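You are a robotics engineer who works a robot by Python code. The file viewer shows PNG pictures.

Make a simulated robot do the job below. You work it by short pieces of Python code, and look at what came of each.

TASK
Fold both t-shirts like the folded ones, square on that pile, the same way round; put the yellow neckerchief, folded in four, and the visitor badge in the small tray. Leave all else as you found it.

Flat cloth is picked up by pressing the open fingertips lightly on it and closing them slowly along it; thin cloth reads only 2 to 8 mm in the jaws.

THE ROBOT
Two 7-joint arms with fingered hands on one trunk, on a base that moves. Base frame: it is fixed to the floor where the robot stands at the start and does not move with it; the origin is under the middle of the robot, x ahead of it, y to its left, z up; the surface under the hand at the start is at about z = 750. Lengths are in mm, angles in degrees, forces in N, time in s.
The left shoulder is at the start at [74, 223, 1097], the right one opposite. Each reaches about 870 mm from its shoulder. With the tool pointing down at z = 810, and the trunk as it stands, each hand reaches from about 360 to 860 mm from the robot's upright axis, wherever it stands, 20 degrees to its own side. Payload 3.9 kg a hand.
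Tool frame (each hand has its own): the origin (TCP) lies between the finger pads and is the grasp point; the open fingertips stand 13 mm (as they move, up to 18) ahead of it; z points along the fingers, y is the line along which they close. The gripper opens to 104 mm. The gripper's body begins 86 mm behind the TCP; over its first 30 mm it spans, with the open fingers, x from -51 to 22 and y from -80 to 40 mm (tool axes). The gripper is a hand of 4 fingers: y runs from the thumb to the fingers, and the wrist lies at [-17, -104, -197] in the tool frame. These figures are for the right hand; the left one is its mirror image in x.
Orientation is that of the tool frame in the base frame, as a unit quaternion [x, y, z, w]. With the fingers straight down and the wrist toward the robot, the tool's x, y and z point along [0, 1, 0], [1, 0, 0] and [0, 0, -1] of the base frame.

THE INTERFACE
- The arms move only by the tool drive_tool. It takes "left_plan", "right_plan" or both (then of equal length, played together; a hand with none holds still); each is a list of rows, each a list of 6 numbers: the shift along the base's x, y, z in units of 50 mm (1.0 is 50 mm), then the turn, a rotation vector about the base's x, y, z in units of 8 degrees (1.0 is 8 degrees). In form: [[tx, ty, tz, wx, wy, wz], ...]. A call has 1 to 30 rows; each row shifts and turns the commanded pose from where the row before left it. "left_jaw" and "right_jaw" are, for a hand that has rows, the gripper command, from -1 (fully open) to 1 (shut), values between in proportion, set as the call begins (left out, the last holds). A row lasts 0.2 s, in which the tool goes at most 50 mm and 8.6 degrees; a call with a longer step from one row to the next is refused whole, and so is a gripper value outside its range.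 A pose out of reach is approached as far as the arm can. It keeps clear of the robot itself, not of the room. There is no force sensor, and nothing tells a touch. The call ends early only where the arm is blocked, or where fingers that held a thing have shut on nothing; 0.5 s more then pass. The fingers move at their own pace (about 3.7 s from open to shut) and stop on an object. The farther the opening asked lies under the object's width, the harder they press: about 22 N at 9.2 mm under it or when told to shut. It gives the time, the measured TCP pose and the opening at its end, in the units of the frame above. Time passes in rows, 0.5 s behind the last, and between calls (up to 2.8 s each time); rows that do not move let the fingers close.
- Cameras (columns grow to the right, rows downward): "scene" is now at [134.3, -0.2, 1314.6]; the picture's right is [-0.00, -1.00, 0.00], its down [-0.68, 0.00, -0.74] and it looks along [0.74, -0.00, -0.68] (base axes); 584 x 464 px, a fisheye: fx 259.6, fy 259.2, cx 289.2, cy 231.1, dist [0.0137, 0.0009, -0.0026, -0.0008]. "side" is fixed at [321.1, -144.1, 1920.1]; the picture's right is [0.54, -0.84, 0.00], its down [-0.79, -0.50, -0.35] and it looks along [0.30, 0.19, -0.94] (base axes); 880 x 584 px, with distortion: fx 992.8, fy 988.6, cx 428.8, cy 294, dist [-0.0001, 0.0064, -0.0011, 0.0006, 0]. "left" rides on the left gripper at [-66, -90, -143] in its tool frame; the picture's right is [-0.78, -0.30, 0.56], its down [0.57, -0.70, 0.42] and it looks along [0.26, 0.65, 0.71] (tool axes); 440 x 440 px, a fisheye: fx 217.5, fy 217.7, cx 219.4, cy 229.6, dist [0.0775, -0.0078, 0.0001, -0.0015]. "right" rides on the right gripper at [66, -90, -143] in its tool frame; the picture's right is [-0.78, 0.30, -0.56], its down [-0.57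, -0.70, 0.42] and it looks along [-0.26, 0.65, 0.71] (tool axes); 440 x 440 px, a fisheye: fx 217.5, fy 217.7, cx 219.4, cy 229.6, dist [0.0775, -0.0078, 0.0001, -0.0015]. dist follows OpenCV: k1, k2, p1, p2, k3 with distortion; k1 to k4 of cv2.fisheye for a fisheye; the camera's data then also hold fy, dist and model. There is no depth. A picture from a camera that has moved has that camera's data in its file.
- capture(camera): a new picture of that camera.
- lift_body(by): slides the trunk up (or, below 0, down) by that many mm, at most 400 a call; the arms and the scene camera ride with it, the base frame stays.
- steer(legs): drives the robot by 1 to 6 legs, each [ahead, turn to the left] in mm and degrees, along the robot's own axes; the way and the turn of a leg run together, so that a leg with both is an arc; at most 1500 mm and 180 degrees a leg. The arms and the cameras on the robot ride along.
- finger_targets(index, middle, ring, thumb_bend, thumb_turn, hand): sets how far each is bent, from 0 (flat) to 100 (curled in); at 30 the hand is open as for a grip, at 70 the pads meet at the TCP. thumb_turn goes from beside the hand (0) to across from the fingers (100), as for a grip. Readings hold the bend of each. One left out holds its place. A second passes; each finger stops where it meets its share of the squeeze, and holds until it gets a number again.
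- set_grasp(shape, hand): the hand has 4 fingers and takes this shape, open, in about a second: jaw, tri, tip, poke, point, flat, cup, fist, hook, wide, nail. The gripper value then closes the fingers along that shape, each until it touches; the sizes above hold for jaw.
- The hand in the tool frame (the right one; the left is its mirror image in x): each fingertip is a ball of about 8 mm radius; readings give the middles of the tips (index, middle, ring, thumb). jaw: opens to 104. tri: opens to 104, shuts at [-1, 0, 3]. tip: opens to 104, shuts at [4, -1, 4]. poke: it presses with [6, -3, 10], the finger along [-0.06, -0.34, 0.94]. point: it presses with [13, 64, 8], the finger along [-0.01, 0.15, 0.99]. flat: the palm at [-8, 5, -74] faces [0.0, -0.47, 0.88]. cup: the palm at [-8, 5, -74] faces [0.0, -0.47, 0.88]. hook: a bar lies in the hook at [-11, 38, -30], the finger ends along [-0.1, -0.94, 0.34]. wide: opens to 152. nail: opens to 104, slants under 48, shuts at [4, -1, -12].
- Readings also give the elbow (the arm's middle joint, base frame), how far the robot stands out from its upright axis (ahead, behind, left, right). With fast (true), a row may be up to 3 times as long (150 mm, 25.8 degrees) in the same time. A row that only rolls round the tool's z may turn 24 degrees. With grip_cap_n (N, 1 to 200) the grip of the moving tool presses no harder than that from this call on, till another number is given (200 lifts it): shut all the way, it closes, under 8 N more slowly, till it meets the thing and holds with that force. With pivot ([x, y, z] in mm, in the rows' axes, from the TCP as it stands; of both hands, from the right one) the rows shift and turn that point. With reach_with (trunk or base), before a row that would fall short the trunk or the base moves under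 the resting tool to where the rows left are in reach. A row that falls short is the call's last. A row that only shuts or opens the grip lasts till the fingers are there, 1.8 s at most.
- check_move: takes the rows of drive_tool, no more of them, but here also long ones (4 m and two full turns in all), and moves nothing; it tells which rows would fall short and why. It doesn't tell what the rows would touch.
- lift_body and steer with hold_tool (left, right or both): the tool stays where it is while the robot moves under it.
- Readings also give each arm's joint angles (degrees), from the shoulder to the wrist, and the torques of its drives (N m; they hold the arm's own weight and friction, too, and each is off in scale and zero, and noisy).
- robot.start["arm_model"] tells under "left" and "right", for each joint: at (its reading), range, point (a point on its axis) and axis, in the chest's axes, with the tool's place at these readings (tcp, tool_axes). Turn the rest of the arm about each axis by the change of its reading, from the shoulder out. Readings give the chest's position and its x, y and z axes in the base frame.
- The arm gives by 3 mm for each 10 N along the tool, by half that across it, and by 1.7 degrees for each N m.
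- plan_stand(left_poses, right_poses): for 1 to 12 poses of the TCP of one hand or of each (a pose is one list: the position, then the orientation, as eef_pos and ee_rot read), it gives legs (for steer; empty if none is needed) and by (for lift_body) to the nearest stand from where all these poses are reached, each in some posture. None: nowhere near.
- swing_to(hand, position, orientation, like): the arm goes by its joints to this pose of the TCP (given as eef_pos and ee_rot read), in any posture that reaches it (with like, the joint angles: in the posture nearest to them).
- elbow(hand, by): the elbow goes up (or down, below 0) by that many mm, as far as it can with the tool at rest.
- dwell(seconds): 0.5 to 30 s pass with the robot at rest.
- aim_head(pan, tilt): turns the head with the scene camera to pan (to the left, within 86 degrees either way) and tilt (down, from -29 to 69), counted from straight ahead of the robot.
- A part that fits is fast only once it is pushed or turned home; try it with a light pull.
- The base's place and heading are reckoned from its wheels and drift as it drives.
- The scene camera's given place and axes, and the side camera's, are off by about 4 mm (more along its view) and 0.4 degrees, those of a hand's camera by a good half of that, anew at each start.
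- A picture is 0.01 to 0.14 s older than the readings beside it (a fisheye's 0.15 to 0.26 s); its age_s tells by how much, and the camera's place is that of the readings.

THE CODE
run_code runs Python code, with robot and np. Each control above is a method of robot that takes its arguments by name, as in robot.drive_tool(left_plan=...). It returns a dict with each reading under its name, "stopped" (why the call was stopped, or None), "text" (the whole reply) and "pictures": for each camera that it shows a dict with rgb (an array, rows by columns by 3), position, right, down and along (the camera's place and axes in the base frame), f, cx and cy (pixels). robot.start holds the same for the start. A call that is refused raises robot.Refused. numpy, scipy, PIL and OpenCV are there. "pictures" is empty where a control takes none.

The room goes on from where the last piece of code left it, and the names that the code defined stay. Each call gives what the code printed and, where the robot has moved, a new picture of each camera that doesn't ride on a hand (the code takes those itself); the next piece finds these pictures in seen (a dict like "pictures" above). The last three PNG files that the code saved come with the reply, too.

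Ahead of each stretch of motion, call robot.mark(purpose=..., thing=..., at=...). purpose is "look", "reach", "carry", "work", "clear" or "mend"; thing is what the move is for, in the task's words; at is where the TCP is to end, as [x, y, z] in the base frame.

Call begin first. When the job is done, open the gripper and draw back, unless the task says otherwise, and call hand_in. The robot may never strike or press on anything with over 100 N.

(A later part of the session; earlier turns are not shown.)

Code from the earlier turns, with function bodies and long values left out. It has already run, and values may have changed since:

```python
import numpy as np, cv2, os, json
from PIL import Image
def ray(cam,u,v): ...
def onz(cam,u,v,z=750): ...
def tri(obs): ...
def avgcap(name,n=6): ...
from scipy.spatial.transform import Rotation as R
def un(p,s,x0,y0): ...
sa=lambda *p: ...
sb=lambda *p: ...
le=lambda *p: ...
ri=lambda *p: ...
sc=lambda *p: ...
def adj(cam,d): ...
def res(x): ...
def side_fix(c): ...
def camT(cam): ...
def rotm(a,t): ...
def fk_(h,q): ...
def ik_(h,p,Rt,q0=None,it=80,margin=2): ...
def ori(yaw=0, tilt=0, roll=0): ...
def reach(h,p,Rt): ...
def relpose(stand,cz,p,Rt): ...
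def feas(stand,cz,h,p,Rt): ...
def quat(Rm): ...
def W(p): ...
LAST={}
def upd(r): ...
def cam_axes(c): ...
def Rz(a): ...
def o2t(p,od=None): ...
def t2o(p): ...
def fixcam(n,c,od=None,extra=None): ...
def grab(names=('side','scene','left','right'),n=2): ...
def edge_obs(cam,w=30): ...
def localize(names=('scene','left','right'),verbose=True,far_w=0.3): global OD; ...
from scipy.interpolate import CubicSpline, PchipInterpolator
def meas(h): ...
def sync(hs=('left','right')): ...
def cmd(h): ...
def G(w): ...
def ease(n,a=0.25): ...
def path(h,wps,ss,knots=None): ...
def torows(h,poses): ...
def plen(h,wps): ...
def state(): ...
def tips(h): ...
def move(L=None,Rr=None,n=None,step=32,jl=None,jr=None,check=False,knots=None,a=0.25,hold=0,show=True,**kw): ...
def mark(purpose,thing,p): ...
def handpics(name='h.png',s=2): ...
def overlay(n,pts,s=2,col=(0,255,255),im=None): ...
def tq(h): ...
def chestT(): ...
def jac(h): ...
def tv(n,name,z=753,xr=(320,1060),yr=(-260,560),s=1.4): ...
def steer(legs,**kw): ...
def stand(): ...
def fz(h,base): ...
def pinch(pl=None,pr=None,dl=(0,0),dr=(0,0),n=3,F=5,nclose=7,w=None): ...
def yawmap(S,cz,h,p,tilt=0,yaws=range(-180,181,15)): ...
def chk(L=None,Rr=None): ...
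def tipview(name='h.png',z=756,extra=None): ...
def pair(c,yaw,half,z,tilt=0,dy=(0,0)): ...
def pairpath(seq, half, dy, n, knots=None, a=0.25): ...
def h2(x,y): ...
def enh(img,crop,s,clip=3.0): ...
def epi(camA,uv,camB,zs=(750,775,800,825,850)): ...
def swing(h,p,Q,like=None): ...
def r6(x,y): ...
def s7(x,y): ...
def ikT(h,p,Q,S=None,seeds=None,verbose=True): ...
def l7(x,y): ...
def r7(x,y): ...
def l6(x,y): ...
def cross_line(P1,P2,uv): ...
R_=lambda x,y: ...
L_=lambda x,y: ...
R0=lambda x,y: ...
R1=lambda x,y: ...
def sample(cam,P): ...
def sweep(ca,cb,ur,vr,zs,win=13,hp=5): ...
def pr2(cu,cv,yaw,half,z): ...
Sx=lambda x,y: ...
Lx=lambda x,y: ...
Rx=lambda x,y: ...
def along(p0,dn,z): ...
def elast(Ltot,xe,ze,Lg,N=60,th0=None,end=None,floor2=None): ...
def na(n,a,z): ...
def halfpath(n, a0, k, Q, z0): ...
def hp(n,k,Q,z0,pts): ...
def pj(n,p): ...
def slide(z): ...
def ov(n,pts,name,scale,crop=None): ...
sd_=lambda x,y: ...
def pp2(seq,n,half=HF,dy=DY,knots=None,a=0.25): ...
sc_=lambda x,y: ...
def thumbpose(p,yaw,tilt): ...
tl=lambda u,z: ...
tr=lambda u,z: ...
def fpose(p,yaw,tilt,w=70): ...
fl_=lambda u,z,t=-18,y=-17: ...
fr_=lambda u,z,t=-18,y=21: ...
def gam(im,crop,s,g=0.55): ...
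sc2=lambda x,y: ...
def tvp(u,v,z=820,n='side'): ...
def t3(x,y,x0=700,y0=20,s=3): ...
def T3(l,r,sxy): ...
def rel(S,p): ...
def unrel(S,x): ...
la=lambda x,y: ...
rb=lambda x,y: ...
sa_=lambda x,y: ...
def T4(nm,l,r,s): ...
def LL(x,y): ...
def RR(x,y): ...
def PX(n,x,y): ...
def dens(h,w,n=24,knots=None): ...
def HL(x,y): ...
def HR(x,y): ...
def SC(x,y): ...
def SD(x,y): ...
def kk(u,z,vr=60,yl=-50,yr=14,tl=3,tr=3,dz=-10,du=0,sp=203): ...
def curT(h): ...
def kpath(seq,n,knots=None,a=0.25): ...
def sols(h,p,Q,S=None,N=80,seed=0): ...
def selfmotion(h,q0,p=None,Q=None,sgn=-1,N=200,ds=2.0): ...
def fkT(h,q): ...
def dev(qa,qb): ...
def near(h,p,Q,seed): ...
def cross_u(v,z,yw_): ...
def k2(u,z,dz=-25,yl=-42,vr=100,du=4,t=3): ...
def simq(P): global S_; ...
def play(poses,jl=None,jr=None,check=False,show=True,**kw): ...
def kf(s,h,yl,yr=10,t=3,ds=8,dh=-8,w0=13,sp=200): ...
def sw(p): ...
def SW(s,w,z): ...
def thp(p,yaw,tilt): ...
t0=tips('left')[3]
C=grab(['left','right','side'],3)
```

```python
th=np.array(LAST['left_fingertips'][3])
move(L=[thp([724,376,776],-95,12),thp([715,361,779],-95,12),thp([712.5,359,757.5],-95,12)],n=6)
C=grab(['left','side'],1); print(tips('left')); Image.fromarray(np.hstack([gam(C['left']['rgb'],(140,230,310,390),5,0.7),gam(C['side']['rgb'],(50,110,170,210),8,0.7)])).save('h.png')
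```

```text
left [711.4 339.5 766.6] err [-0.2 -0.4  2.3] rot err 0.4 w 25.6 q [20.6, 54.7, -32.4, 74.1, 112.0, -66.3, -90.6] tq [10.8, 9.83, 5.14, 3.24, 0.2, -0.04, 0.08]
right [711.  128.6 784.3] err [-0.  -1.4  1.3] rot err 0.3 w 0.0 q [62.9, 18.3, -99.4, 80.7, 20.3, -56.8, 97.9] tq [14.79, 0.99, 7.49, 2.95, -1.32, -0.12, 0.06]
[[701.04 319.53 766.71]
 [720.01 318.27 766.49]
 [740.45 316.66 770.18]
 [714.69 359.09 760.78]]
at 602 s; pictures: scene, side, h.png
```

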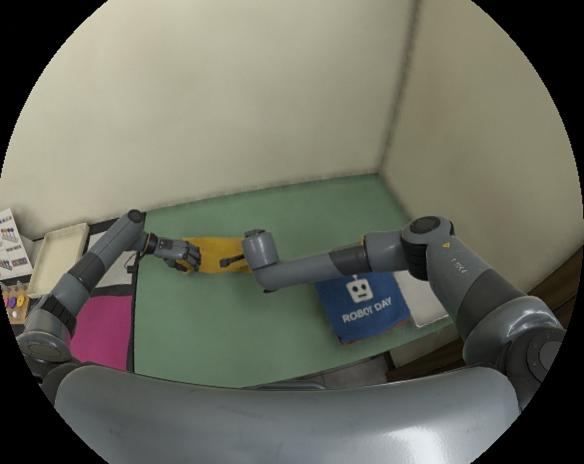

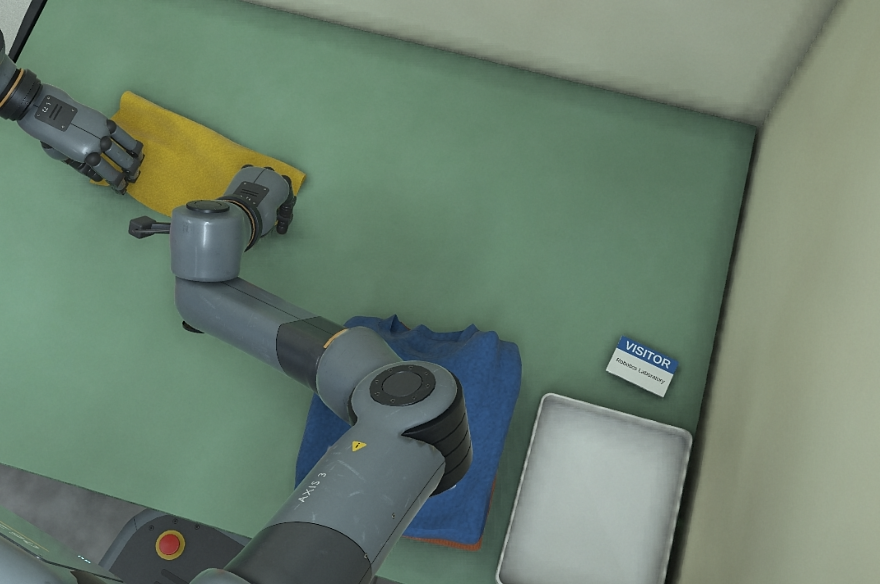

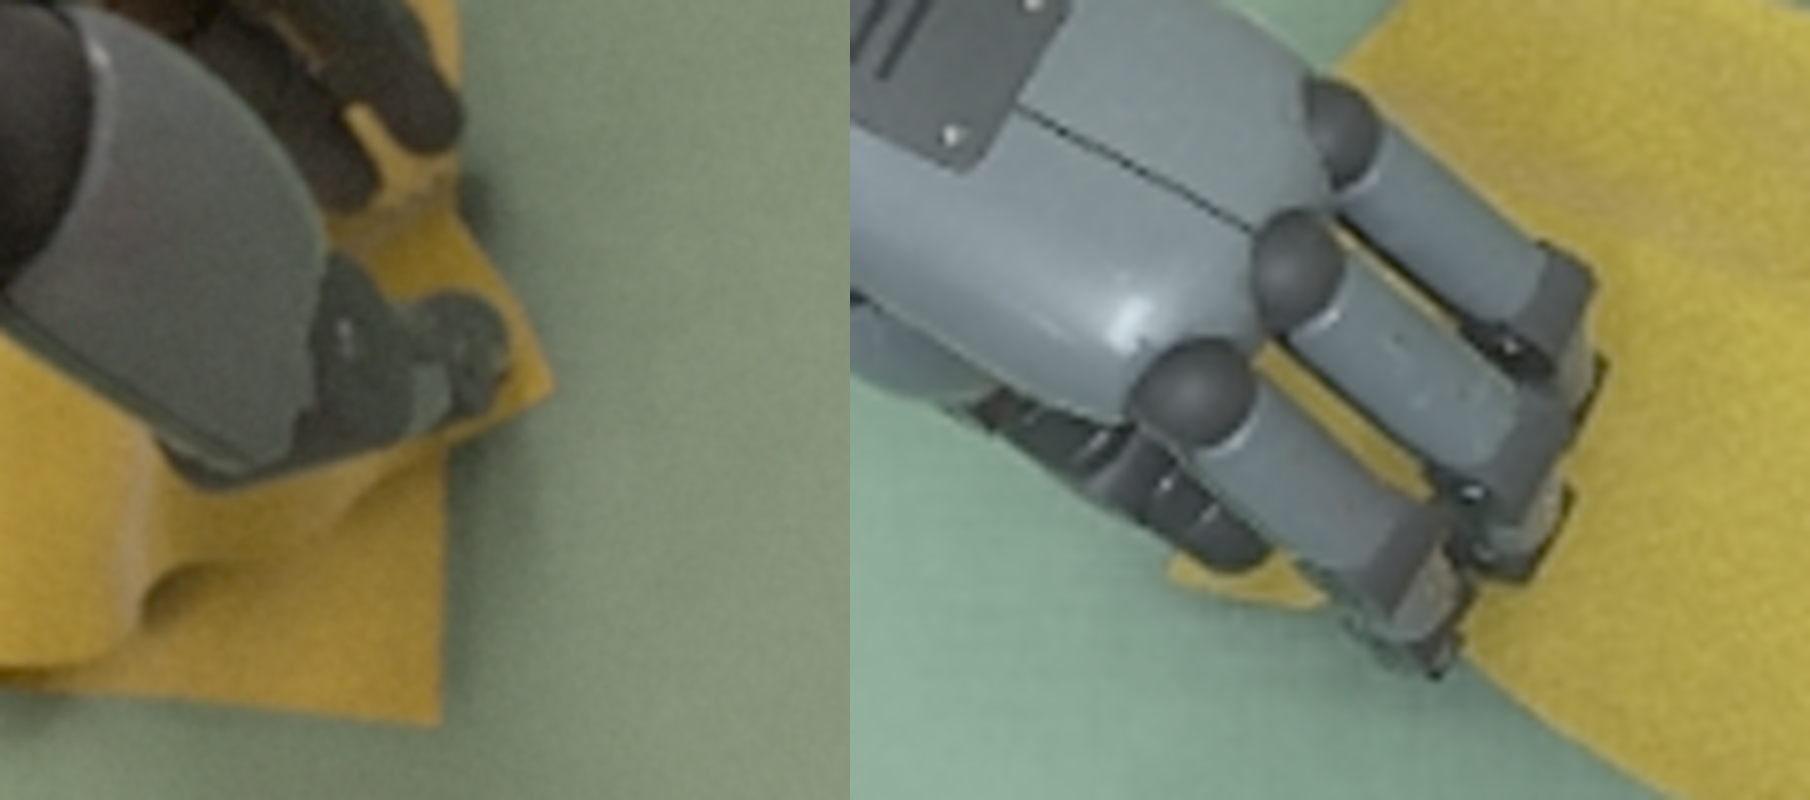

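```python
th=np.array(LAST['left_fingertips'][3])
move(L=[thp([729,402,758],-95,12)],Rr=[([699,155,780],ori(-6,1.5))],n=8)
C=grab(['left','right','side'],2); handpics('h.png'); print(tips('left'))
tv('right','t3.png',z=756,xr=(650,880),yr=(80,440),s=3); tv('left','t1.png',z=752,xr=(650,880),yr=(80,440),s=3)
```

```text
left [725.5 379.  767.8] err [-0.2 -3.4  3.9] rot err 0.3 w 24.5 q [22.9, 53.8, -30.3, 64.7, 113.2, -72.3, -96.5] tq [9.53, 12.0, 4.63, 1.59, -0.92, 0.26, -0.11]
right [699.5 153.6 780.6] err [ 0.5 -1.4  0.6] rot err 0.3 w 0.0 q [61.4, 13.5, -98.5, 78.5, 19.6, -62.3, 101.5] tq [13.71, -0.45, 6.85, 3.16, -1.39, -0.09, 0.04]
[[715.19 359.04 768.  ]
 [734.16 357.78 767.76]
 [754.6  356.19 771.45]
 [726.95 398.85 761.37]]
at 605 s; pictures: scene, side, h.png, t3.png, t1.png
```

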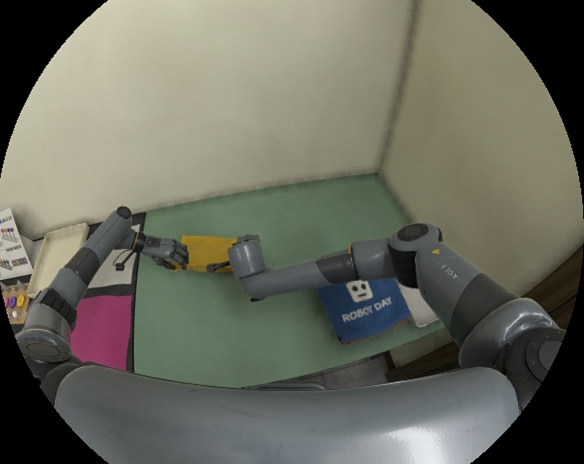

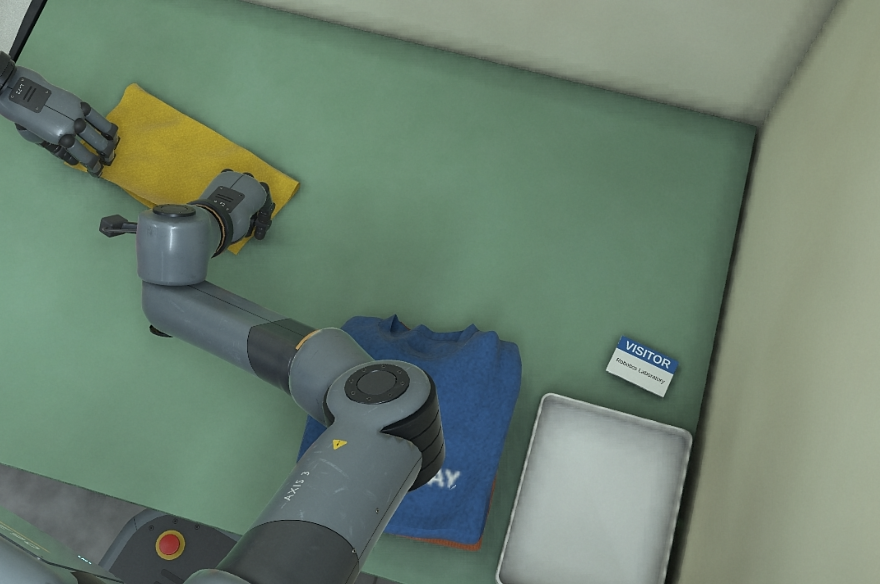

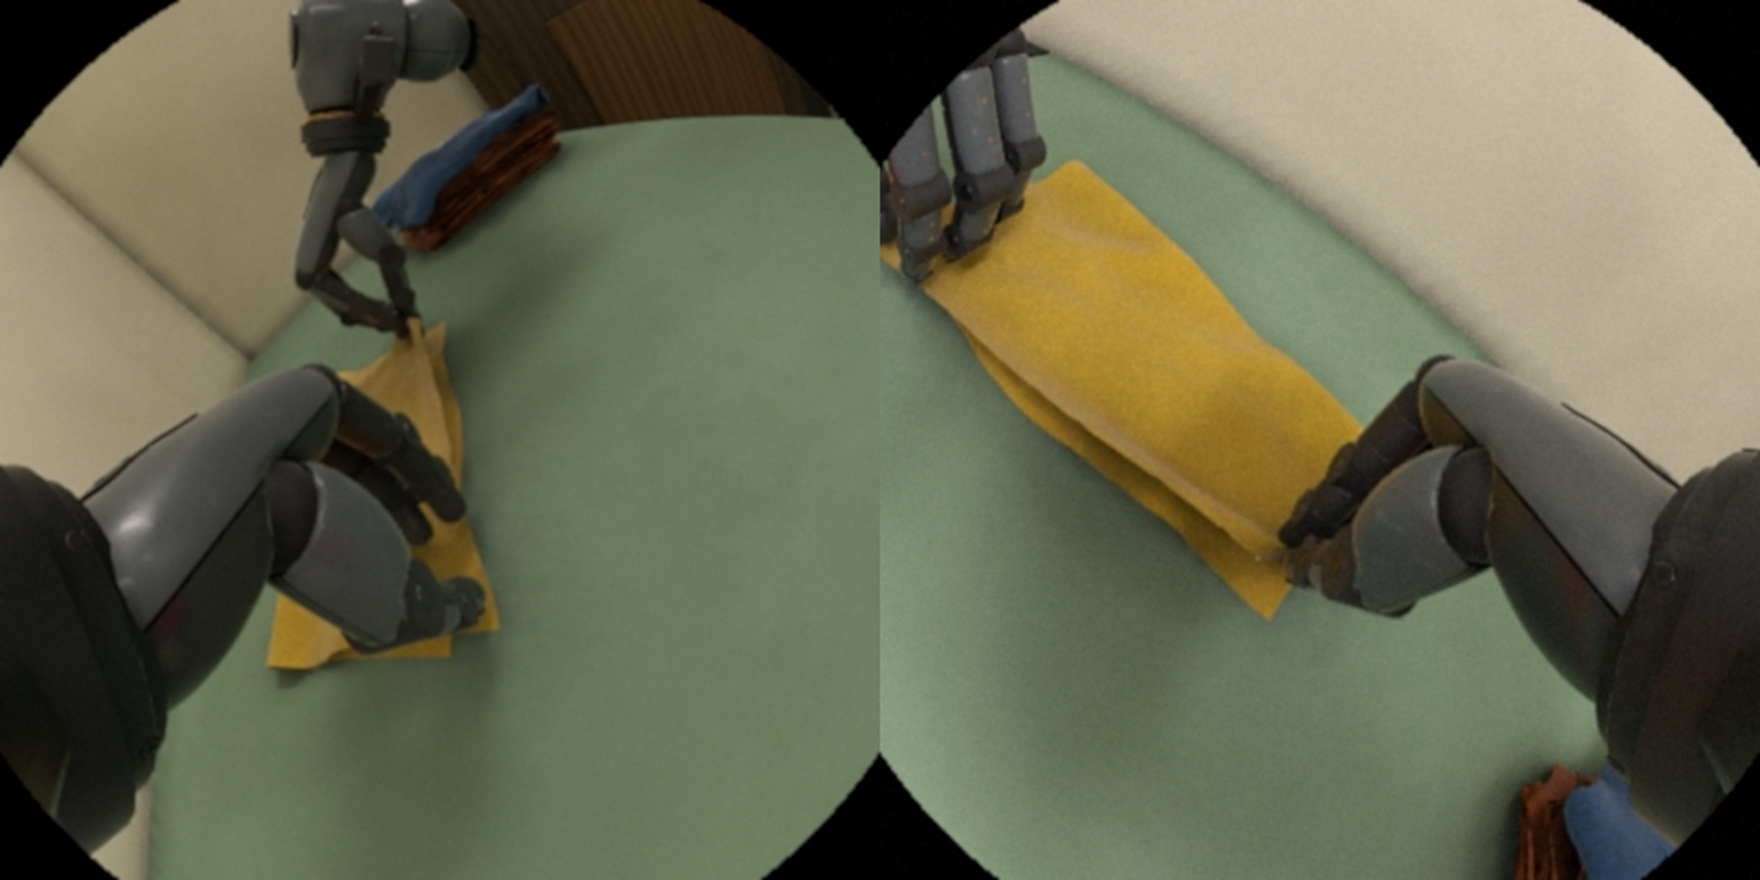

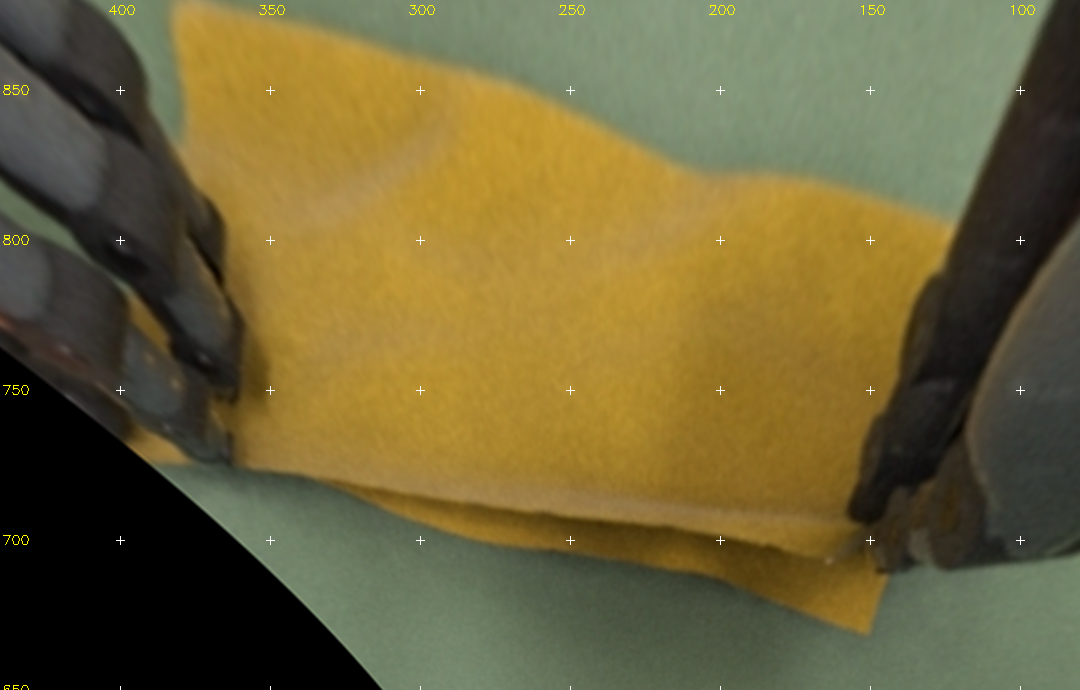

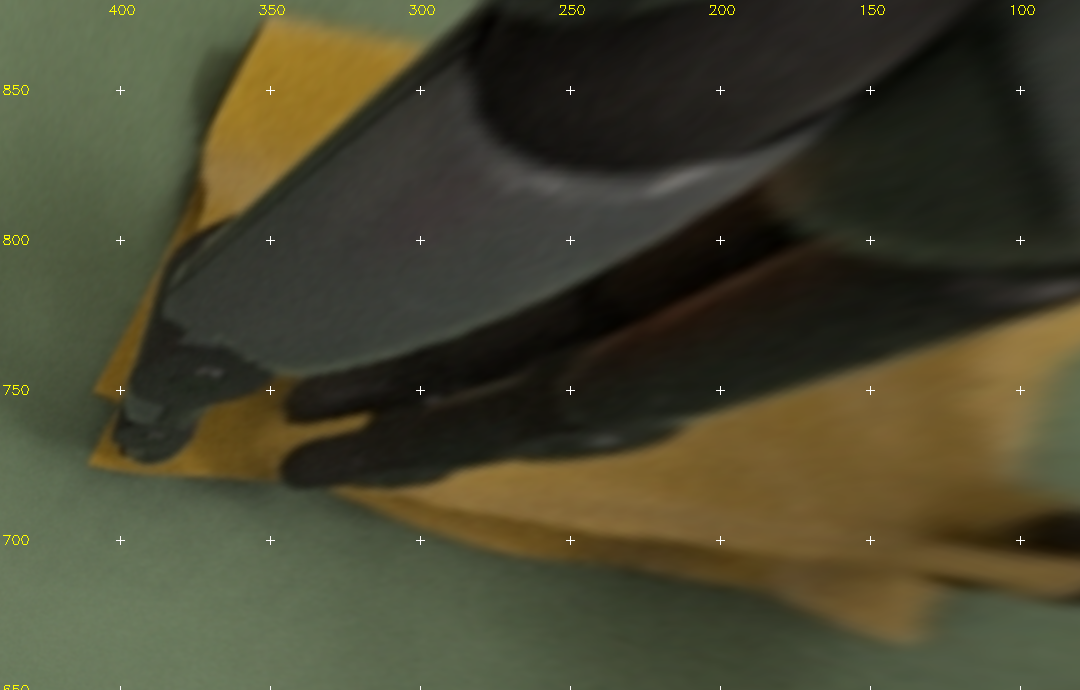

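```python
th=np.array(LAST['left_fingertips'][3])
move(L=[thp([738,401,758.5],-95,12)],Rr=[([688,159,777],ori(-10,1.5)),([684,160,771.5],ori(-12,1.5))],n=5,show=False)
mark('clear','yellow neckerchief',[684,160,772])
move(Rr=[([684,160,772],ori(-12,1.5))],n=1,jr=G(26),hold=3)
C=grab(['left','right','side'],2); handpics('h.png'); print(tips('left'))
tv('right','t3.png',z=756,xr=(630,880),yr=(80,440),s=3)
```

```text
left [736.5 380.9 767.6] err [-0.1 -0.3  2.6] rot err 0.4 w 23.4 q [25.5, 52.1, -30.6, 60.6, 112.3, -73.7, -97.5] tq [11.81, 9.78, 4.7, 2.69, 0.02, 0.24, -0.12]
right [684.  158.8 772.8] err [ 0.  -1.2  0.8] rot err 0.3 w 25.2 q [59.9, 11.1, -98.9, 78.0, 19.2, -67.7, 107.0] tq [13.0, -1.36, 6.68, 3.23, -1.49, -0.19, 0.09]
[[726.21 360.92 767.72]
 [745.17 359.7  767.48]
 [765.62 358.13 771.17]
 [738.74 400.28 760.72]]
at 608 s; pictures: scene, side, h.png, t3.png
```

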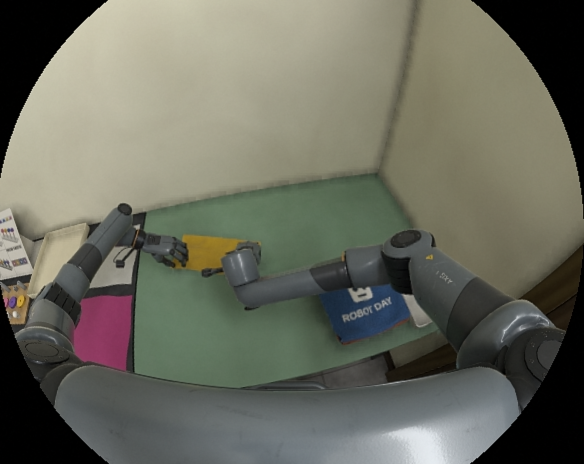

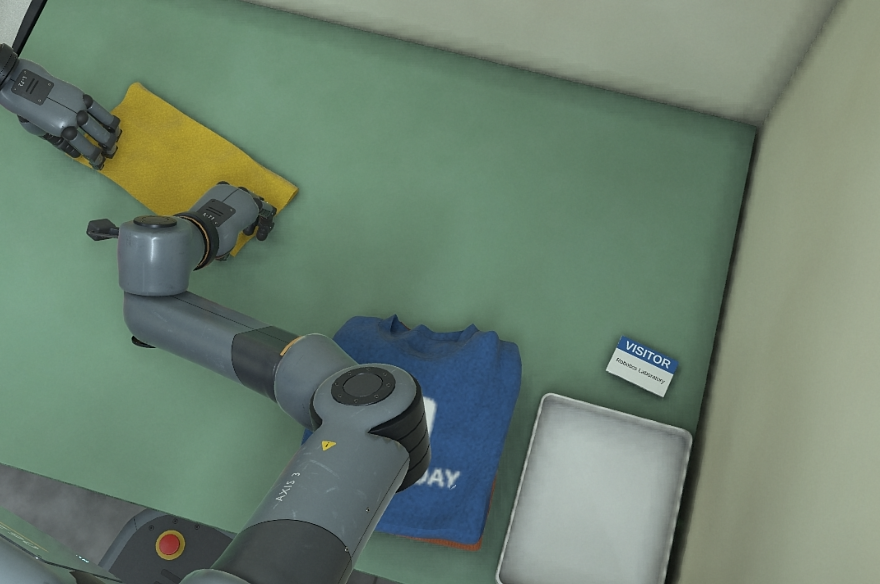

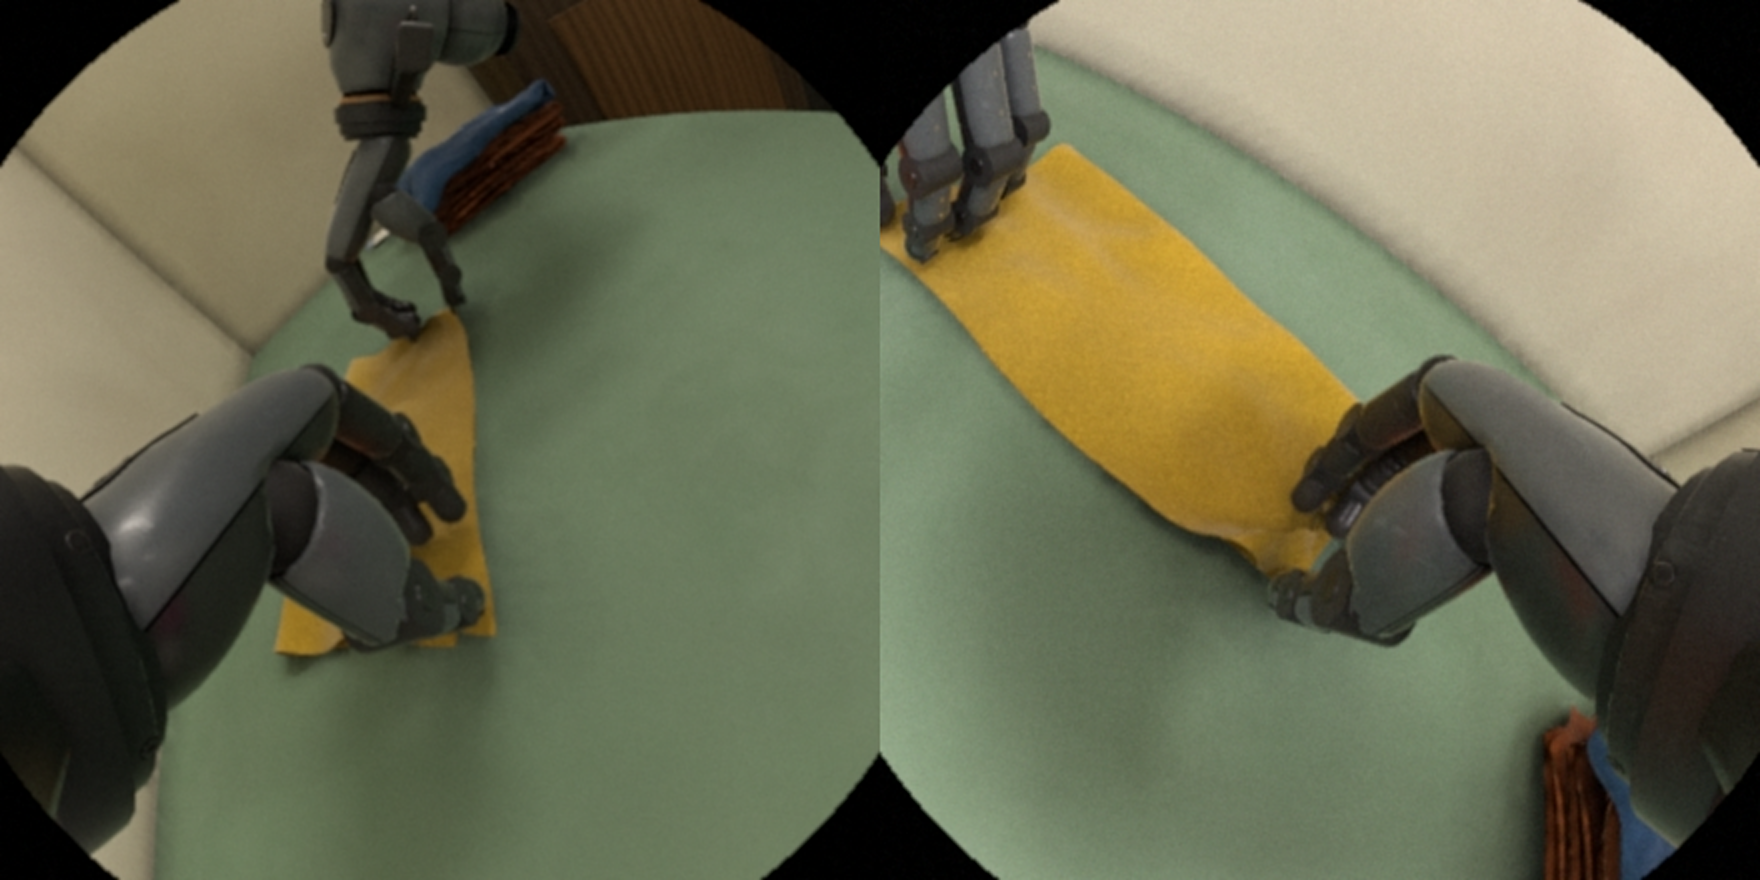

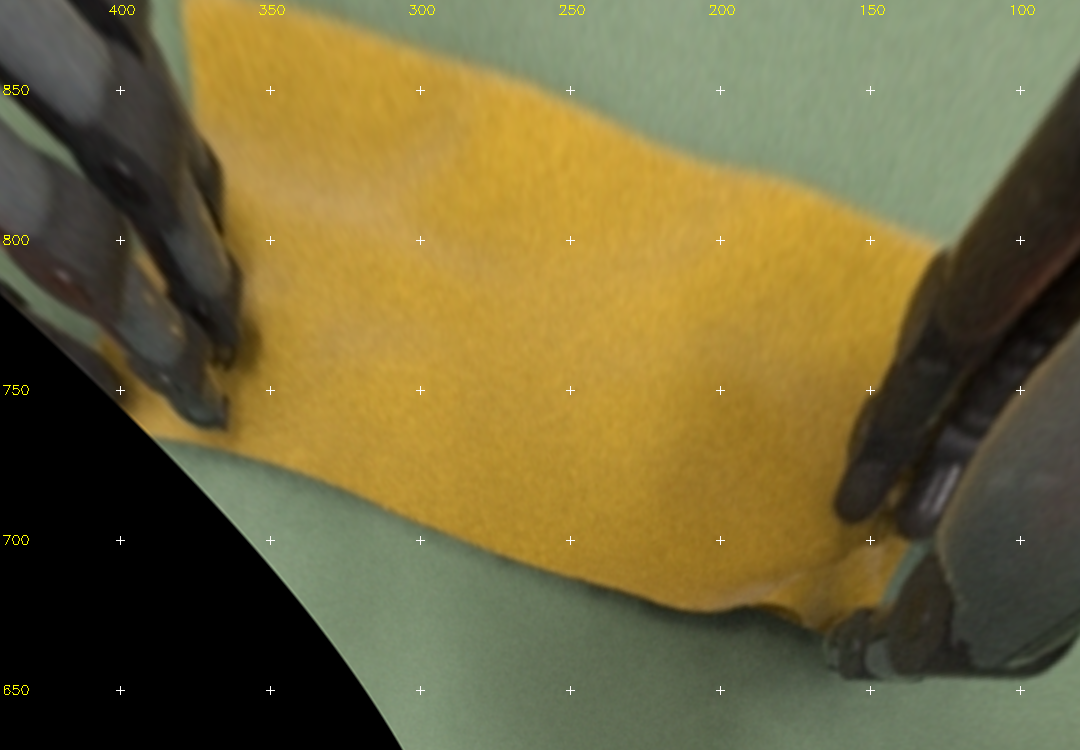

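```python
S_=stand(); print(S_)
def fe(S,cz,h,p,Q):
    q,pts=reach(h,*relpose(S,cz,np.array(p,float),Q))
    if q is None: return None
    Z=R.from_euler('z',S[2],degrees=True).as_matrix(); P=pts@Z.T+[S[0],S[1],cz]
    return q.round().astype(int).tolist(),'elb',P[3].round().astype(int).tolist()
for cz in(1248,1180,1120):
    print('--',cz)
    for nm,p,Q in[('pinch',[768,262,767],ori(73,1)),('tray far',[560,-360,930],ori(0,5)),('tray near',[400,-360,775],ori(0,15)),('tray near -10',[400,-360,775],ori(-10,15)),('tray end far',[540,-360,775],ori(0,-10)),('badge',[666,-376,765],ori(-10,0))]:
        print(nm,fe(S_[:3],cz,'right',p,Q))
```

```text
[ 151.    152.21  -12.93 1248.3 ]
-- 1248
pinch None
tray far ([-2, 24, 18, 116, 39, -79, -16], 'elb', [161, -207, 986])
tray near ([-28, 7, 29, 114, 60, -58, -55], 'elb', [41, -96, 986])
tray near -10 ([-31, 5, 25, 117, 51, -49, -44], 'elb', [32, -77, 990])
tray end far ([-1, 25, 6, 95, 33, -70, -17], 'elb', [163, -210, 988])
badge ([15, 23, 0, 72, 27, -52, -7], 'elb', [252, -213, 1001])
-- 1180
pinch None
tray far ([5, 24, 22, 120, 39, -90, -14], 'elb', [194, -216, 924])
tray near ([-18, -5, 42, 124, 51, -78, -55], 'elb', [104, -58, 897])
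tray near -10 ([-20, -9, 39, 127, 43, -71, -48], 'elb', [101, -33, 901])
tray end far ([0, 26, 10, 104, 34, -81, -15], 'elb', [168, -214, 922])
badge ([15, 24, 4, 83, 26, -63, -5], 'elb', [249, -217, 934])
-- 1120
pinch ([66, -14, -39, 37, 60, -60, -41], 'elb', [439, 1, 1010])
tray far ([13, 25, 26, 122, 40, -101, -12], 'elb', [232, -227, 876])
tray near ([-1, -12, 56, 131, 43, -97, -56], 'elb', [187, -48, 832])
tray near -10 ([-8, -15, 49, 135, 38, -86, -48], 'elb', [162, -26, 835])
tray end far ([3, 26, 14, 110, 34, -90, -14], 'elb', [182, -220, 865])
badge ([17, 25, 7, 90, 26, -72, -4], 'elb', [256, -222, 880])
at 608 s; pictures: none, as the robot has not moved
```

```python
def wp2poses(start,wps,n,a=0.25,knots=None):
    S=np.array([list(start)]+[list(w) for w in wps],float)
    if knots is None:
        d=np.sqrt((np.diff(S[:,:3],axis=0)**2).sum(1)+(3.5*np.diff(S[:,3]))**2+(3*np.diff(S[:,4]))**2); knots=np.r_[0,np.cumsum(d)]
    X=PchipInterpolator(np.array(knots)/knots[-1],S)(np.clip(ease(n,a),0,1)); return [(x[:3],ori(x[3],x[4])) for x in X]
def simarm(h,q,poses,S=None,every=3):
    S=stand() if S is None else S; Z=R.from_euler('z',S[2],degrees=True).as_matrix(); q=np.array(q,float); o=[]
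    for p,Q in poses:
        a=relpose(S[:3],S[3],np.array(p,float),Q); q,e,pts=ik_(h,a[0],a[1],q,80,margin=1); o.append(np.r_[p,q,e,Z@pts[3]+[S[0],S[1],S[3]]])
    o=np.array(o); print(o[np.unique(np.r_[np.arange(0,len(o),every),len(o)-1])].round()); return q
pre=[768,262,925,73,1]
print('rows only'); q1=simarm('right',LAST['right_joint angles'],wp2poses(curT('right'),[[690,165,810,-5,1],[730,215,890,35,1],pre],16))
carry=[[770,120,950,55,2],[750,-120,955,25,3],[680,-320,950,5,5],[575,-360,935,0,8],[500,-360,860,0,12],[410,-360,778,0,20]]
simarm('right',q1,wp2poses(pre,carry,30))
print('from low elbow')
for sd in([66,-14,-39,37,60,-60,-41],[60,-10,-5,37,30,-60,-41]):
    q2,e=near('right',pre[:3],ori(73,1),sd); print(q2.round(),e); simarm('right',q2,wp2poses(pre,carry,30))
```

```text
rows only
[[ 685.  161.  779.   61.   12.  -99.   79.   20.  -67.  106.    0.  430. -125. 1104.]
 [ 695.  170.  826.   66.   17.  -97.   86.   24.  -63.   96.    0.  443. -145. 1135.]
 [ 714.  195.  867.   73.   19.  -96.   87.   33.  -50.   78.    0.  457. -149. 1172.]
 [ 735.  222.  896.   82.   17.  -98.   81.   53.  -34.   51.    0.  472. -130. 1213.]
 [ 756.  248.  918.   87.    9.  -93.   66.   95.  -32.   -3.    0.  479.  -85. 1229.]
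 [ 768.  262.  925.   84.    0.  -81.   47.  106.  -45.  -33.    0.  473.  -41. 1210.]]
[[ 768.  254.  927.   84.    3.  -82.   50.  106.  -44.  -31.    0.  475.  -53. 1213.]
 [ 770.  202.  939.   85.   16.  -87.   67.  102.  -37.  -17.    0.  477. -118. 1234.]
 [ 770.  106.  951.   88.   33.  -95.   85.   94.  -29.    2.    0.  457. -197. 1268.]
 [ 764.   -5.  954.   88.   49. -103.   96.   79.  -23.   22.    0.  416. -262. 1292.]
 [ 751. -115.  955.   85.   63. -104.  101.   68.  -22.   35.    0.  364. -311. 1296.]
 [ 724. -235.  954.   82.   76. -105.  103.   66.  -19.   38.    0.  306. -344. 1301.]
 [ 673. -326.  949.   76.   88. -105.  106.   59.  -15.   43.    0.  244. -363. 1305.]
 [ 561. -360.  928.   26.  104.  -69.  111.   -1.   -3.   93.    0.  143. -366. 1303.]
 [ 481. -360.  842.  -33.   77.  -13.  103.  -27.    3.   91.    0.   41. -335. 1187.]
 [ 427. -360.  793.  -39.   55.   -4.   97.  -33.   13.   76.    0.  -14. -268. 1116.]
 [ 410. -360.  778.  -40.   48.   -2.   95.  -34.   17.   71.    0.  -24. -244. 1099.]]
from low elbow
[ 65. -12. -39.  44.  58. -64. -37.] 0.09044416357472415
[[ 768.  254.  927.   63.  -11.  -39.   48.   57.  -65.  -36.    0.  440.  -18. 1129.]
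 [ 770.  202.  939.   55.   -3.  -38.   63.   52.  -69.  -27.    0.  428.  -64. 1096.]
 [ 770.  106.  951.   46.    7.  -34.   80.   46.  -72.  -18.    0.  400. -123. 1064.]
 [ 764.   -5.  954.   37.   16.  -27.   91.   42.  -74.  -11.    0.  361. -172. 1042.]
 [ 751. -115.  955.   30.   24.  -19.   96.   39.  -75.   -6.    0.  324. -209. 1033.]
 [ 724. -235.  954.   23.   30.   -9.   98.   40.  -73.   -6.    0.  283. -242. 1031.]
 [ 673. -326.  949.   14.   35.    1.  102.   42.  -71.   -6.    0.  232. -260. 1027.]
 [ 561. -360.  928.   -8.   34.   13.  117.   46.  -67.  -10.    0.  120. -241. 1011.]
 [ 481. -360.  842.  -25.   26.   16.  118.   53.  -51.  -27.    0.   39. -185. 1009.]
 [ 427. -360.  793.  -34.   23.   19.  114.   68.  -42.  -46.    0.    0. -157. 1021.]
 [ 410. -360.  778.  -36.   22.   20.  112.   75.  -40.  -53.    0.   -8. -150. 1025.]]
[ 63. -22. -15.  39.  36. -69. -45.] 0.10652815025797215
[[ 768.  254.  927.   61.  -22.  -15.   43.   35.  -71.  -44.    0.  422.   24. 1124.]
 [ 770.  202.  939.   50.  -19.  -15.   59.   29.  -77.  -39.    0.  405.    2. 1085.]
 [ 770.  106.  951.   41.  -14.  -11.   76.   23.  -83.  -34.    0.  382.  -28. 1048.]
 [ 764.   -5.  954.   34.   -8.   -5.   87.   19.  -85.  -29.    0.  360.  -59. 1024.]
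 [ 751. -115.  955.   30.   -3.    2.   92.   18.  -86.  -27.    0.  345.  -89. 1012.]
 [ 724. -235.  954.   28.    3.   12.   95.   19.  -86.  -26.    0.  331. -127. 1007.]
 [ 673. -326.  949.   23.    7.   21.   99.   21.  -86.  -27.    0.  303. -150.  997.]
 [ 561. -360.  928.    8.    4.   30.  115.   28.  -87.  -33.    0.  227. -128.  967.]
 [ 481. -360.  842.   -7.   -4.   37.  117.   40.  -76.  -49.    0.  157.  -78.  958.]
 [ 427. -360.  793.  -14.   -6.   42.  114.   53.  -71.  -63.    0.  122.  -56.  962.]
 [ 410. -360.  778.  -16.   -7.   44.  112.   58.  -70.  -68.    0.  114.  -52.  964.]]
at 608 s; pictures: none, as the robot has not moved
```

```python
N=16
PR=wp2poses(curT('right'),[[685,161,805,-10,1],[725,205,885,30,1],pre],N)
cl=curT('left')
PL=wp2poses(cl,[[cl[0],cl[1]+3,805,-94,10],[710,425,900,-80,5],[675,465,965,-65,3]],N)
P={'left':PL,'right':PR}
r=play(P,check=True); simarm('left',LAST['left_joint angles'],PL,every=5)
if 'every row' in r['text']:
    mark('reach','yellow neckerchief',[768,262,767])
    play({'left':PL[:5],'right':PR[:5]},show=False) if False else None
    play(P,jr=G(40))
    C=grab(['left','right','side','scene'],2); handpics('h.png'); print(LAST['right_elbow'])
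    tv('right','t3.png',z=757,xr=(630,900),yr=(80,440),s=3); tv('left','t1.png',z=753,xr=(630,900),yr=(80,440),s=3)
```

```text
every row is in reach
left fingertips at the last pose, as now bent (base frame): [[523.0, 611.0, 962.0], [538.0, 624.0, 962.0], [553.0, 638.0, 966.0], [503.0, 648.0, 961.0]]
right fingertips at the last pose, as now bent (base frame): [[655.0, 484.0, 922.0], [675.0, 483.0, 922.0], [695.0, 484.0, 926.0], [663.0, 441.0, 922.0]]
[[ 737.  381.  771.   25.   53.  -30.   61.  113.  -74.  -97.    0.  449.  528. 1095.]
 [ 730.  397.  847.   18.   67.  -27.   83.  114.  -67.  -81.    0.  417.  581. 1140.]
 [ 701.  436.  920.    1.   87.  -15.  102.  122.  -54.  -66.    0.  365.  628. 1225.]
 [ 675.  465.  965.  -43.  104.   23.  108.  138.  -42.  -65.    0.  334.  628. 1317.]]
left [675.  464.7 964.9] err [-0.  -0.3 -0.1] rot err 0.2 w 23.4 q [-19.0, 117.4, -8.0, 106.0, 160.6, -38.0, -79.6] tq [7.8, 10.73, 7.15, -2.77, -0.04, -0.03, 0.08]
right [769.  260.5 925. ] err [ 1.  -1.5  0. ] rot err 0.2 w 38.9 q [83.3, 0.6, -79.9, 47.8, 104.7, -45.2, -32.7] tq [17.89, 3.6, 6.28, 1.74, -0.8, 0.7, 0.13]
[466.1, 88.1, 1207.0]
at 612 s; pictures: scene, side, h.png, t3.png, t1.png
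```

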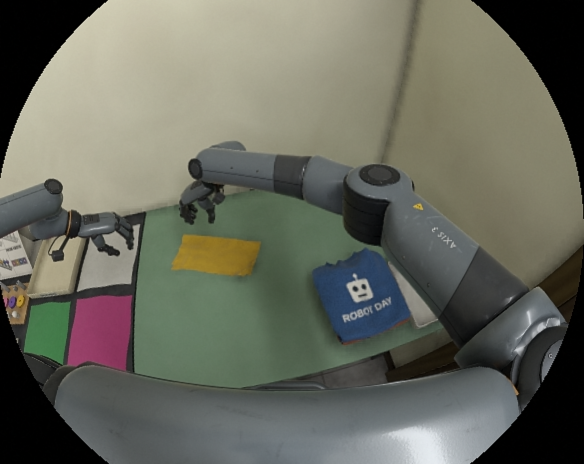

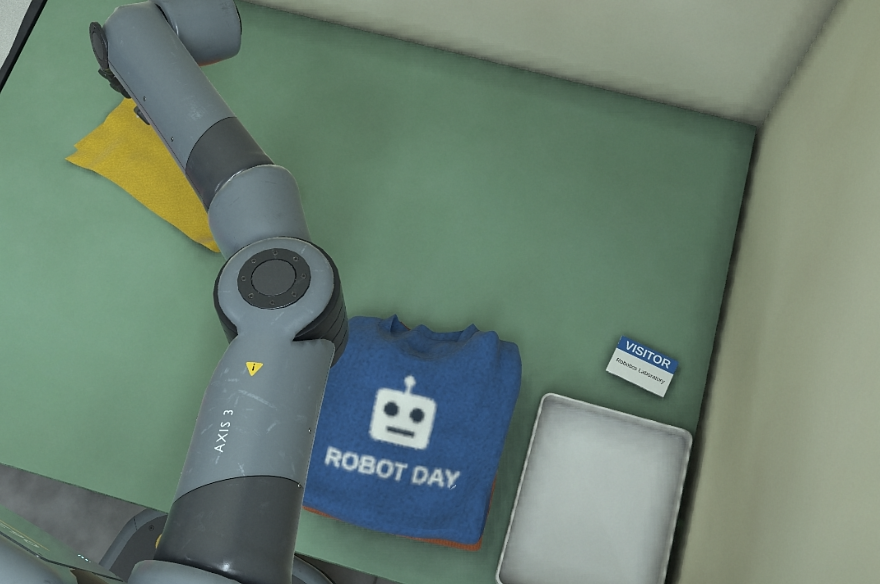

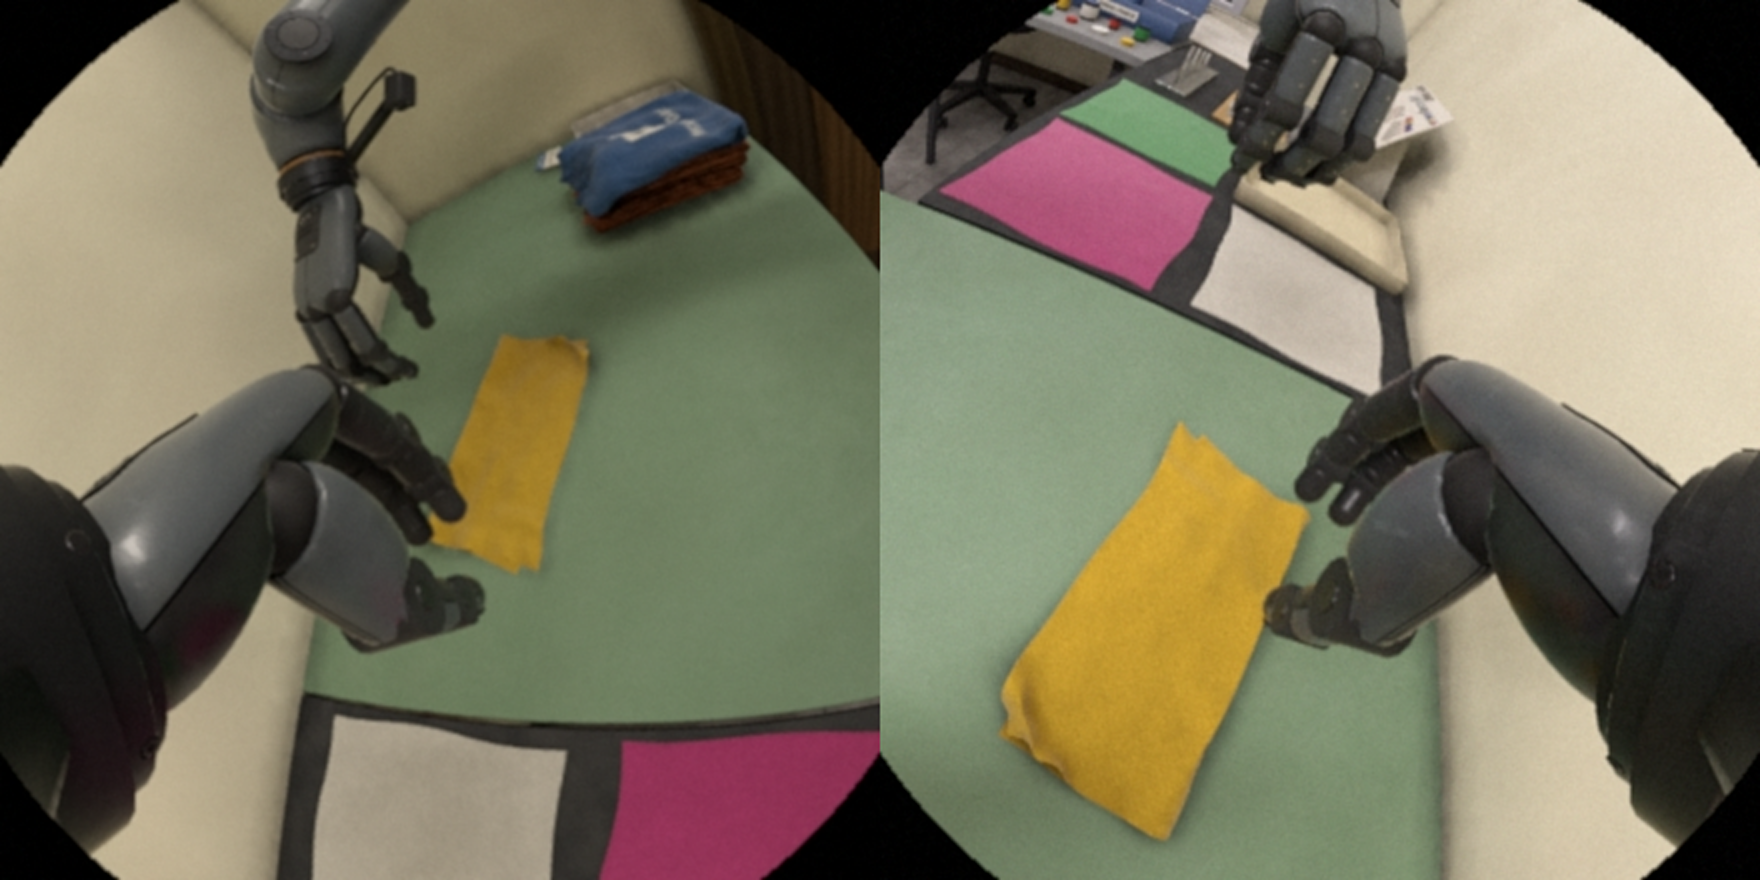

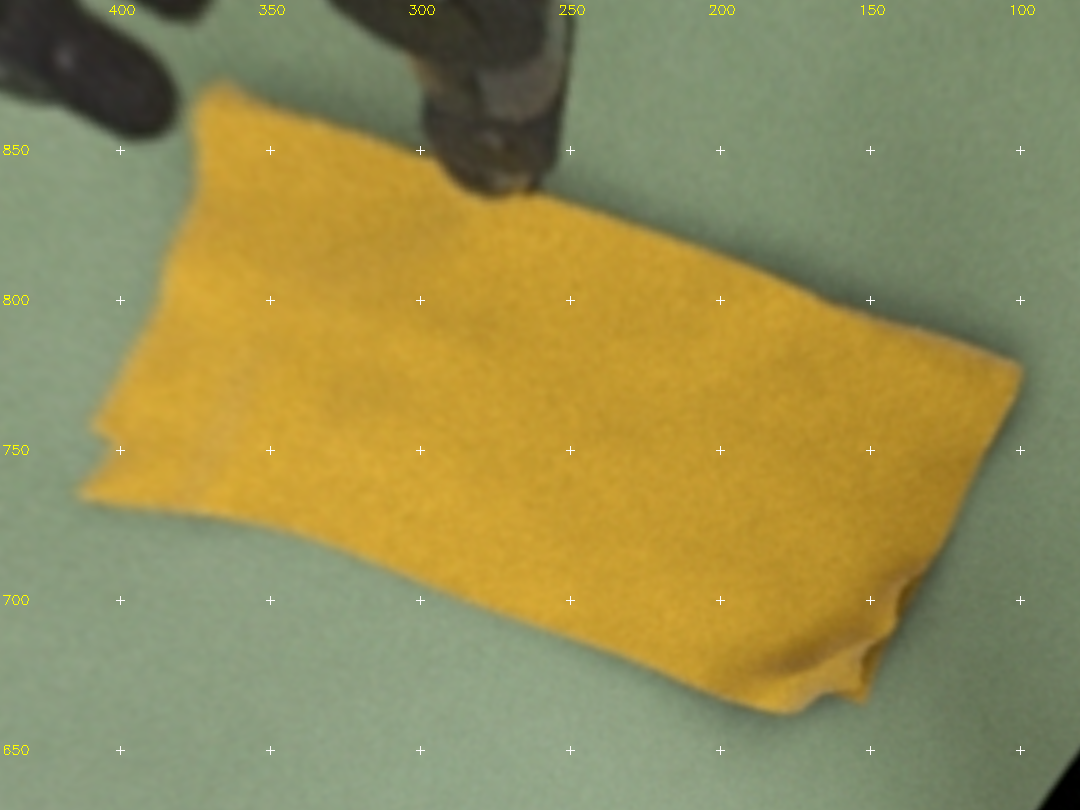

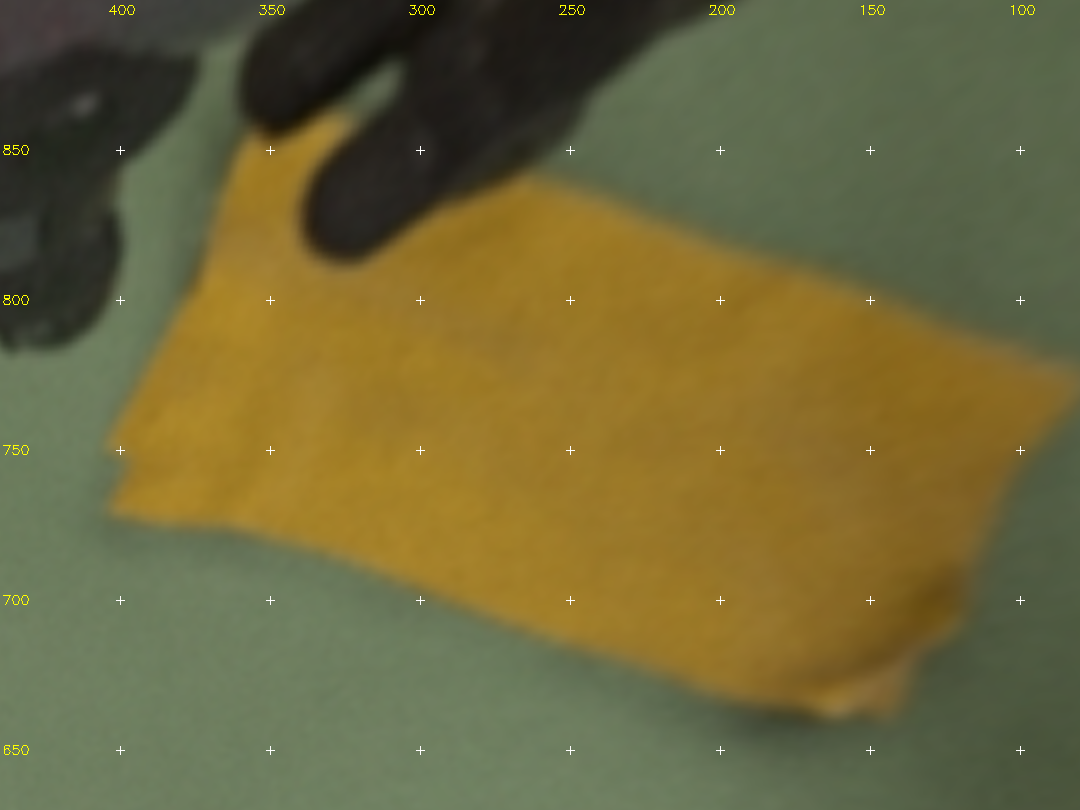

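```python
r=upd(robot.elbow(hand='right',by=-80)); print(LAST['right_joint angles'],LAST['right_elbow'])
upd(robot.lift_body(by=-138)); sync(); state(); print(stand())
C=grab(['right'],2); tv('right','t3.png',z=759,xr=(630,900),yr=(80,440),s=3)
print(chk(Rr=[([760,259,775],ori(71.5,1.2)),([760,259,764],ori(71.5,1.2))]))
```

```text
[64.7, -12.2, -38.0, 44.7, 57.6, -64.4, -37.4] [425.9, 112.1, 1133.1]
left [674.7 464.9 828. ] err [0. 0. 0.] rot err 0.0 w 23.4 q [-19.2, 117.4, -7.8, 106.0, 160.4, -38.1, -79.5] tq [7.97, 10.8, 7.11, -2.36, -0.03, 0.17, 0.04]
right [768.4 260.5 788.5] err [0. 0. 0.] rot err 0.0 w 38.9 q [64.6, -12.2, -37.9, 45.0, 57.3, -64.5, -37.3] tq [15.63, -2.18, 3.09, 7.02, -0.61, 0.69, 0.04]
[ 151.55  152.67  -12.93 1110.5 ]
every row is in reach
True
at 615 s; pictures: scene, side, t3.png
```

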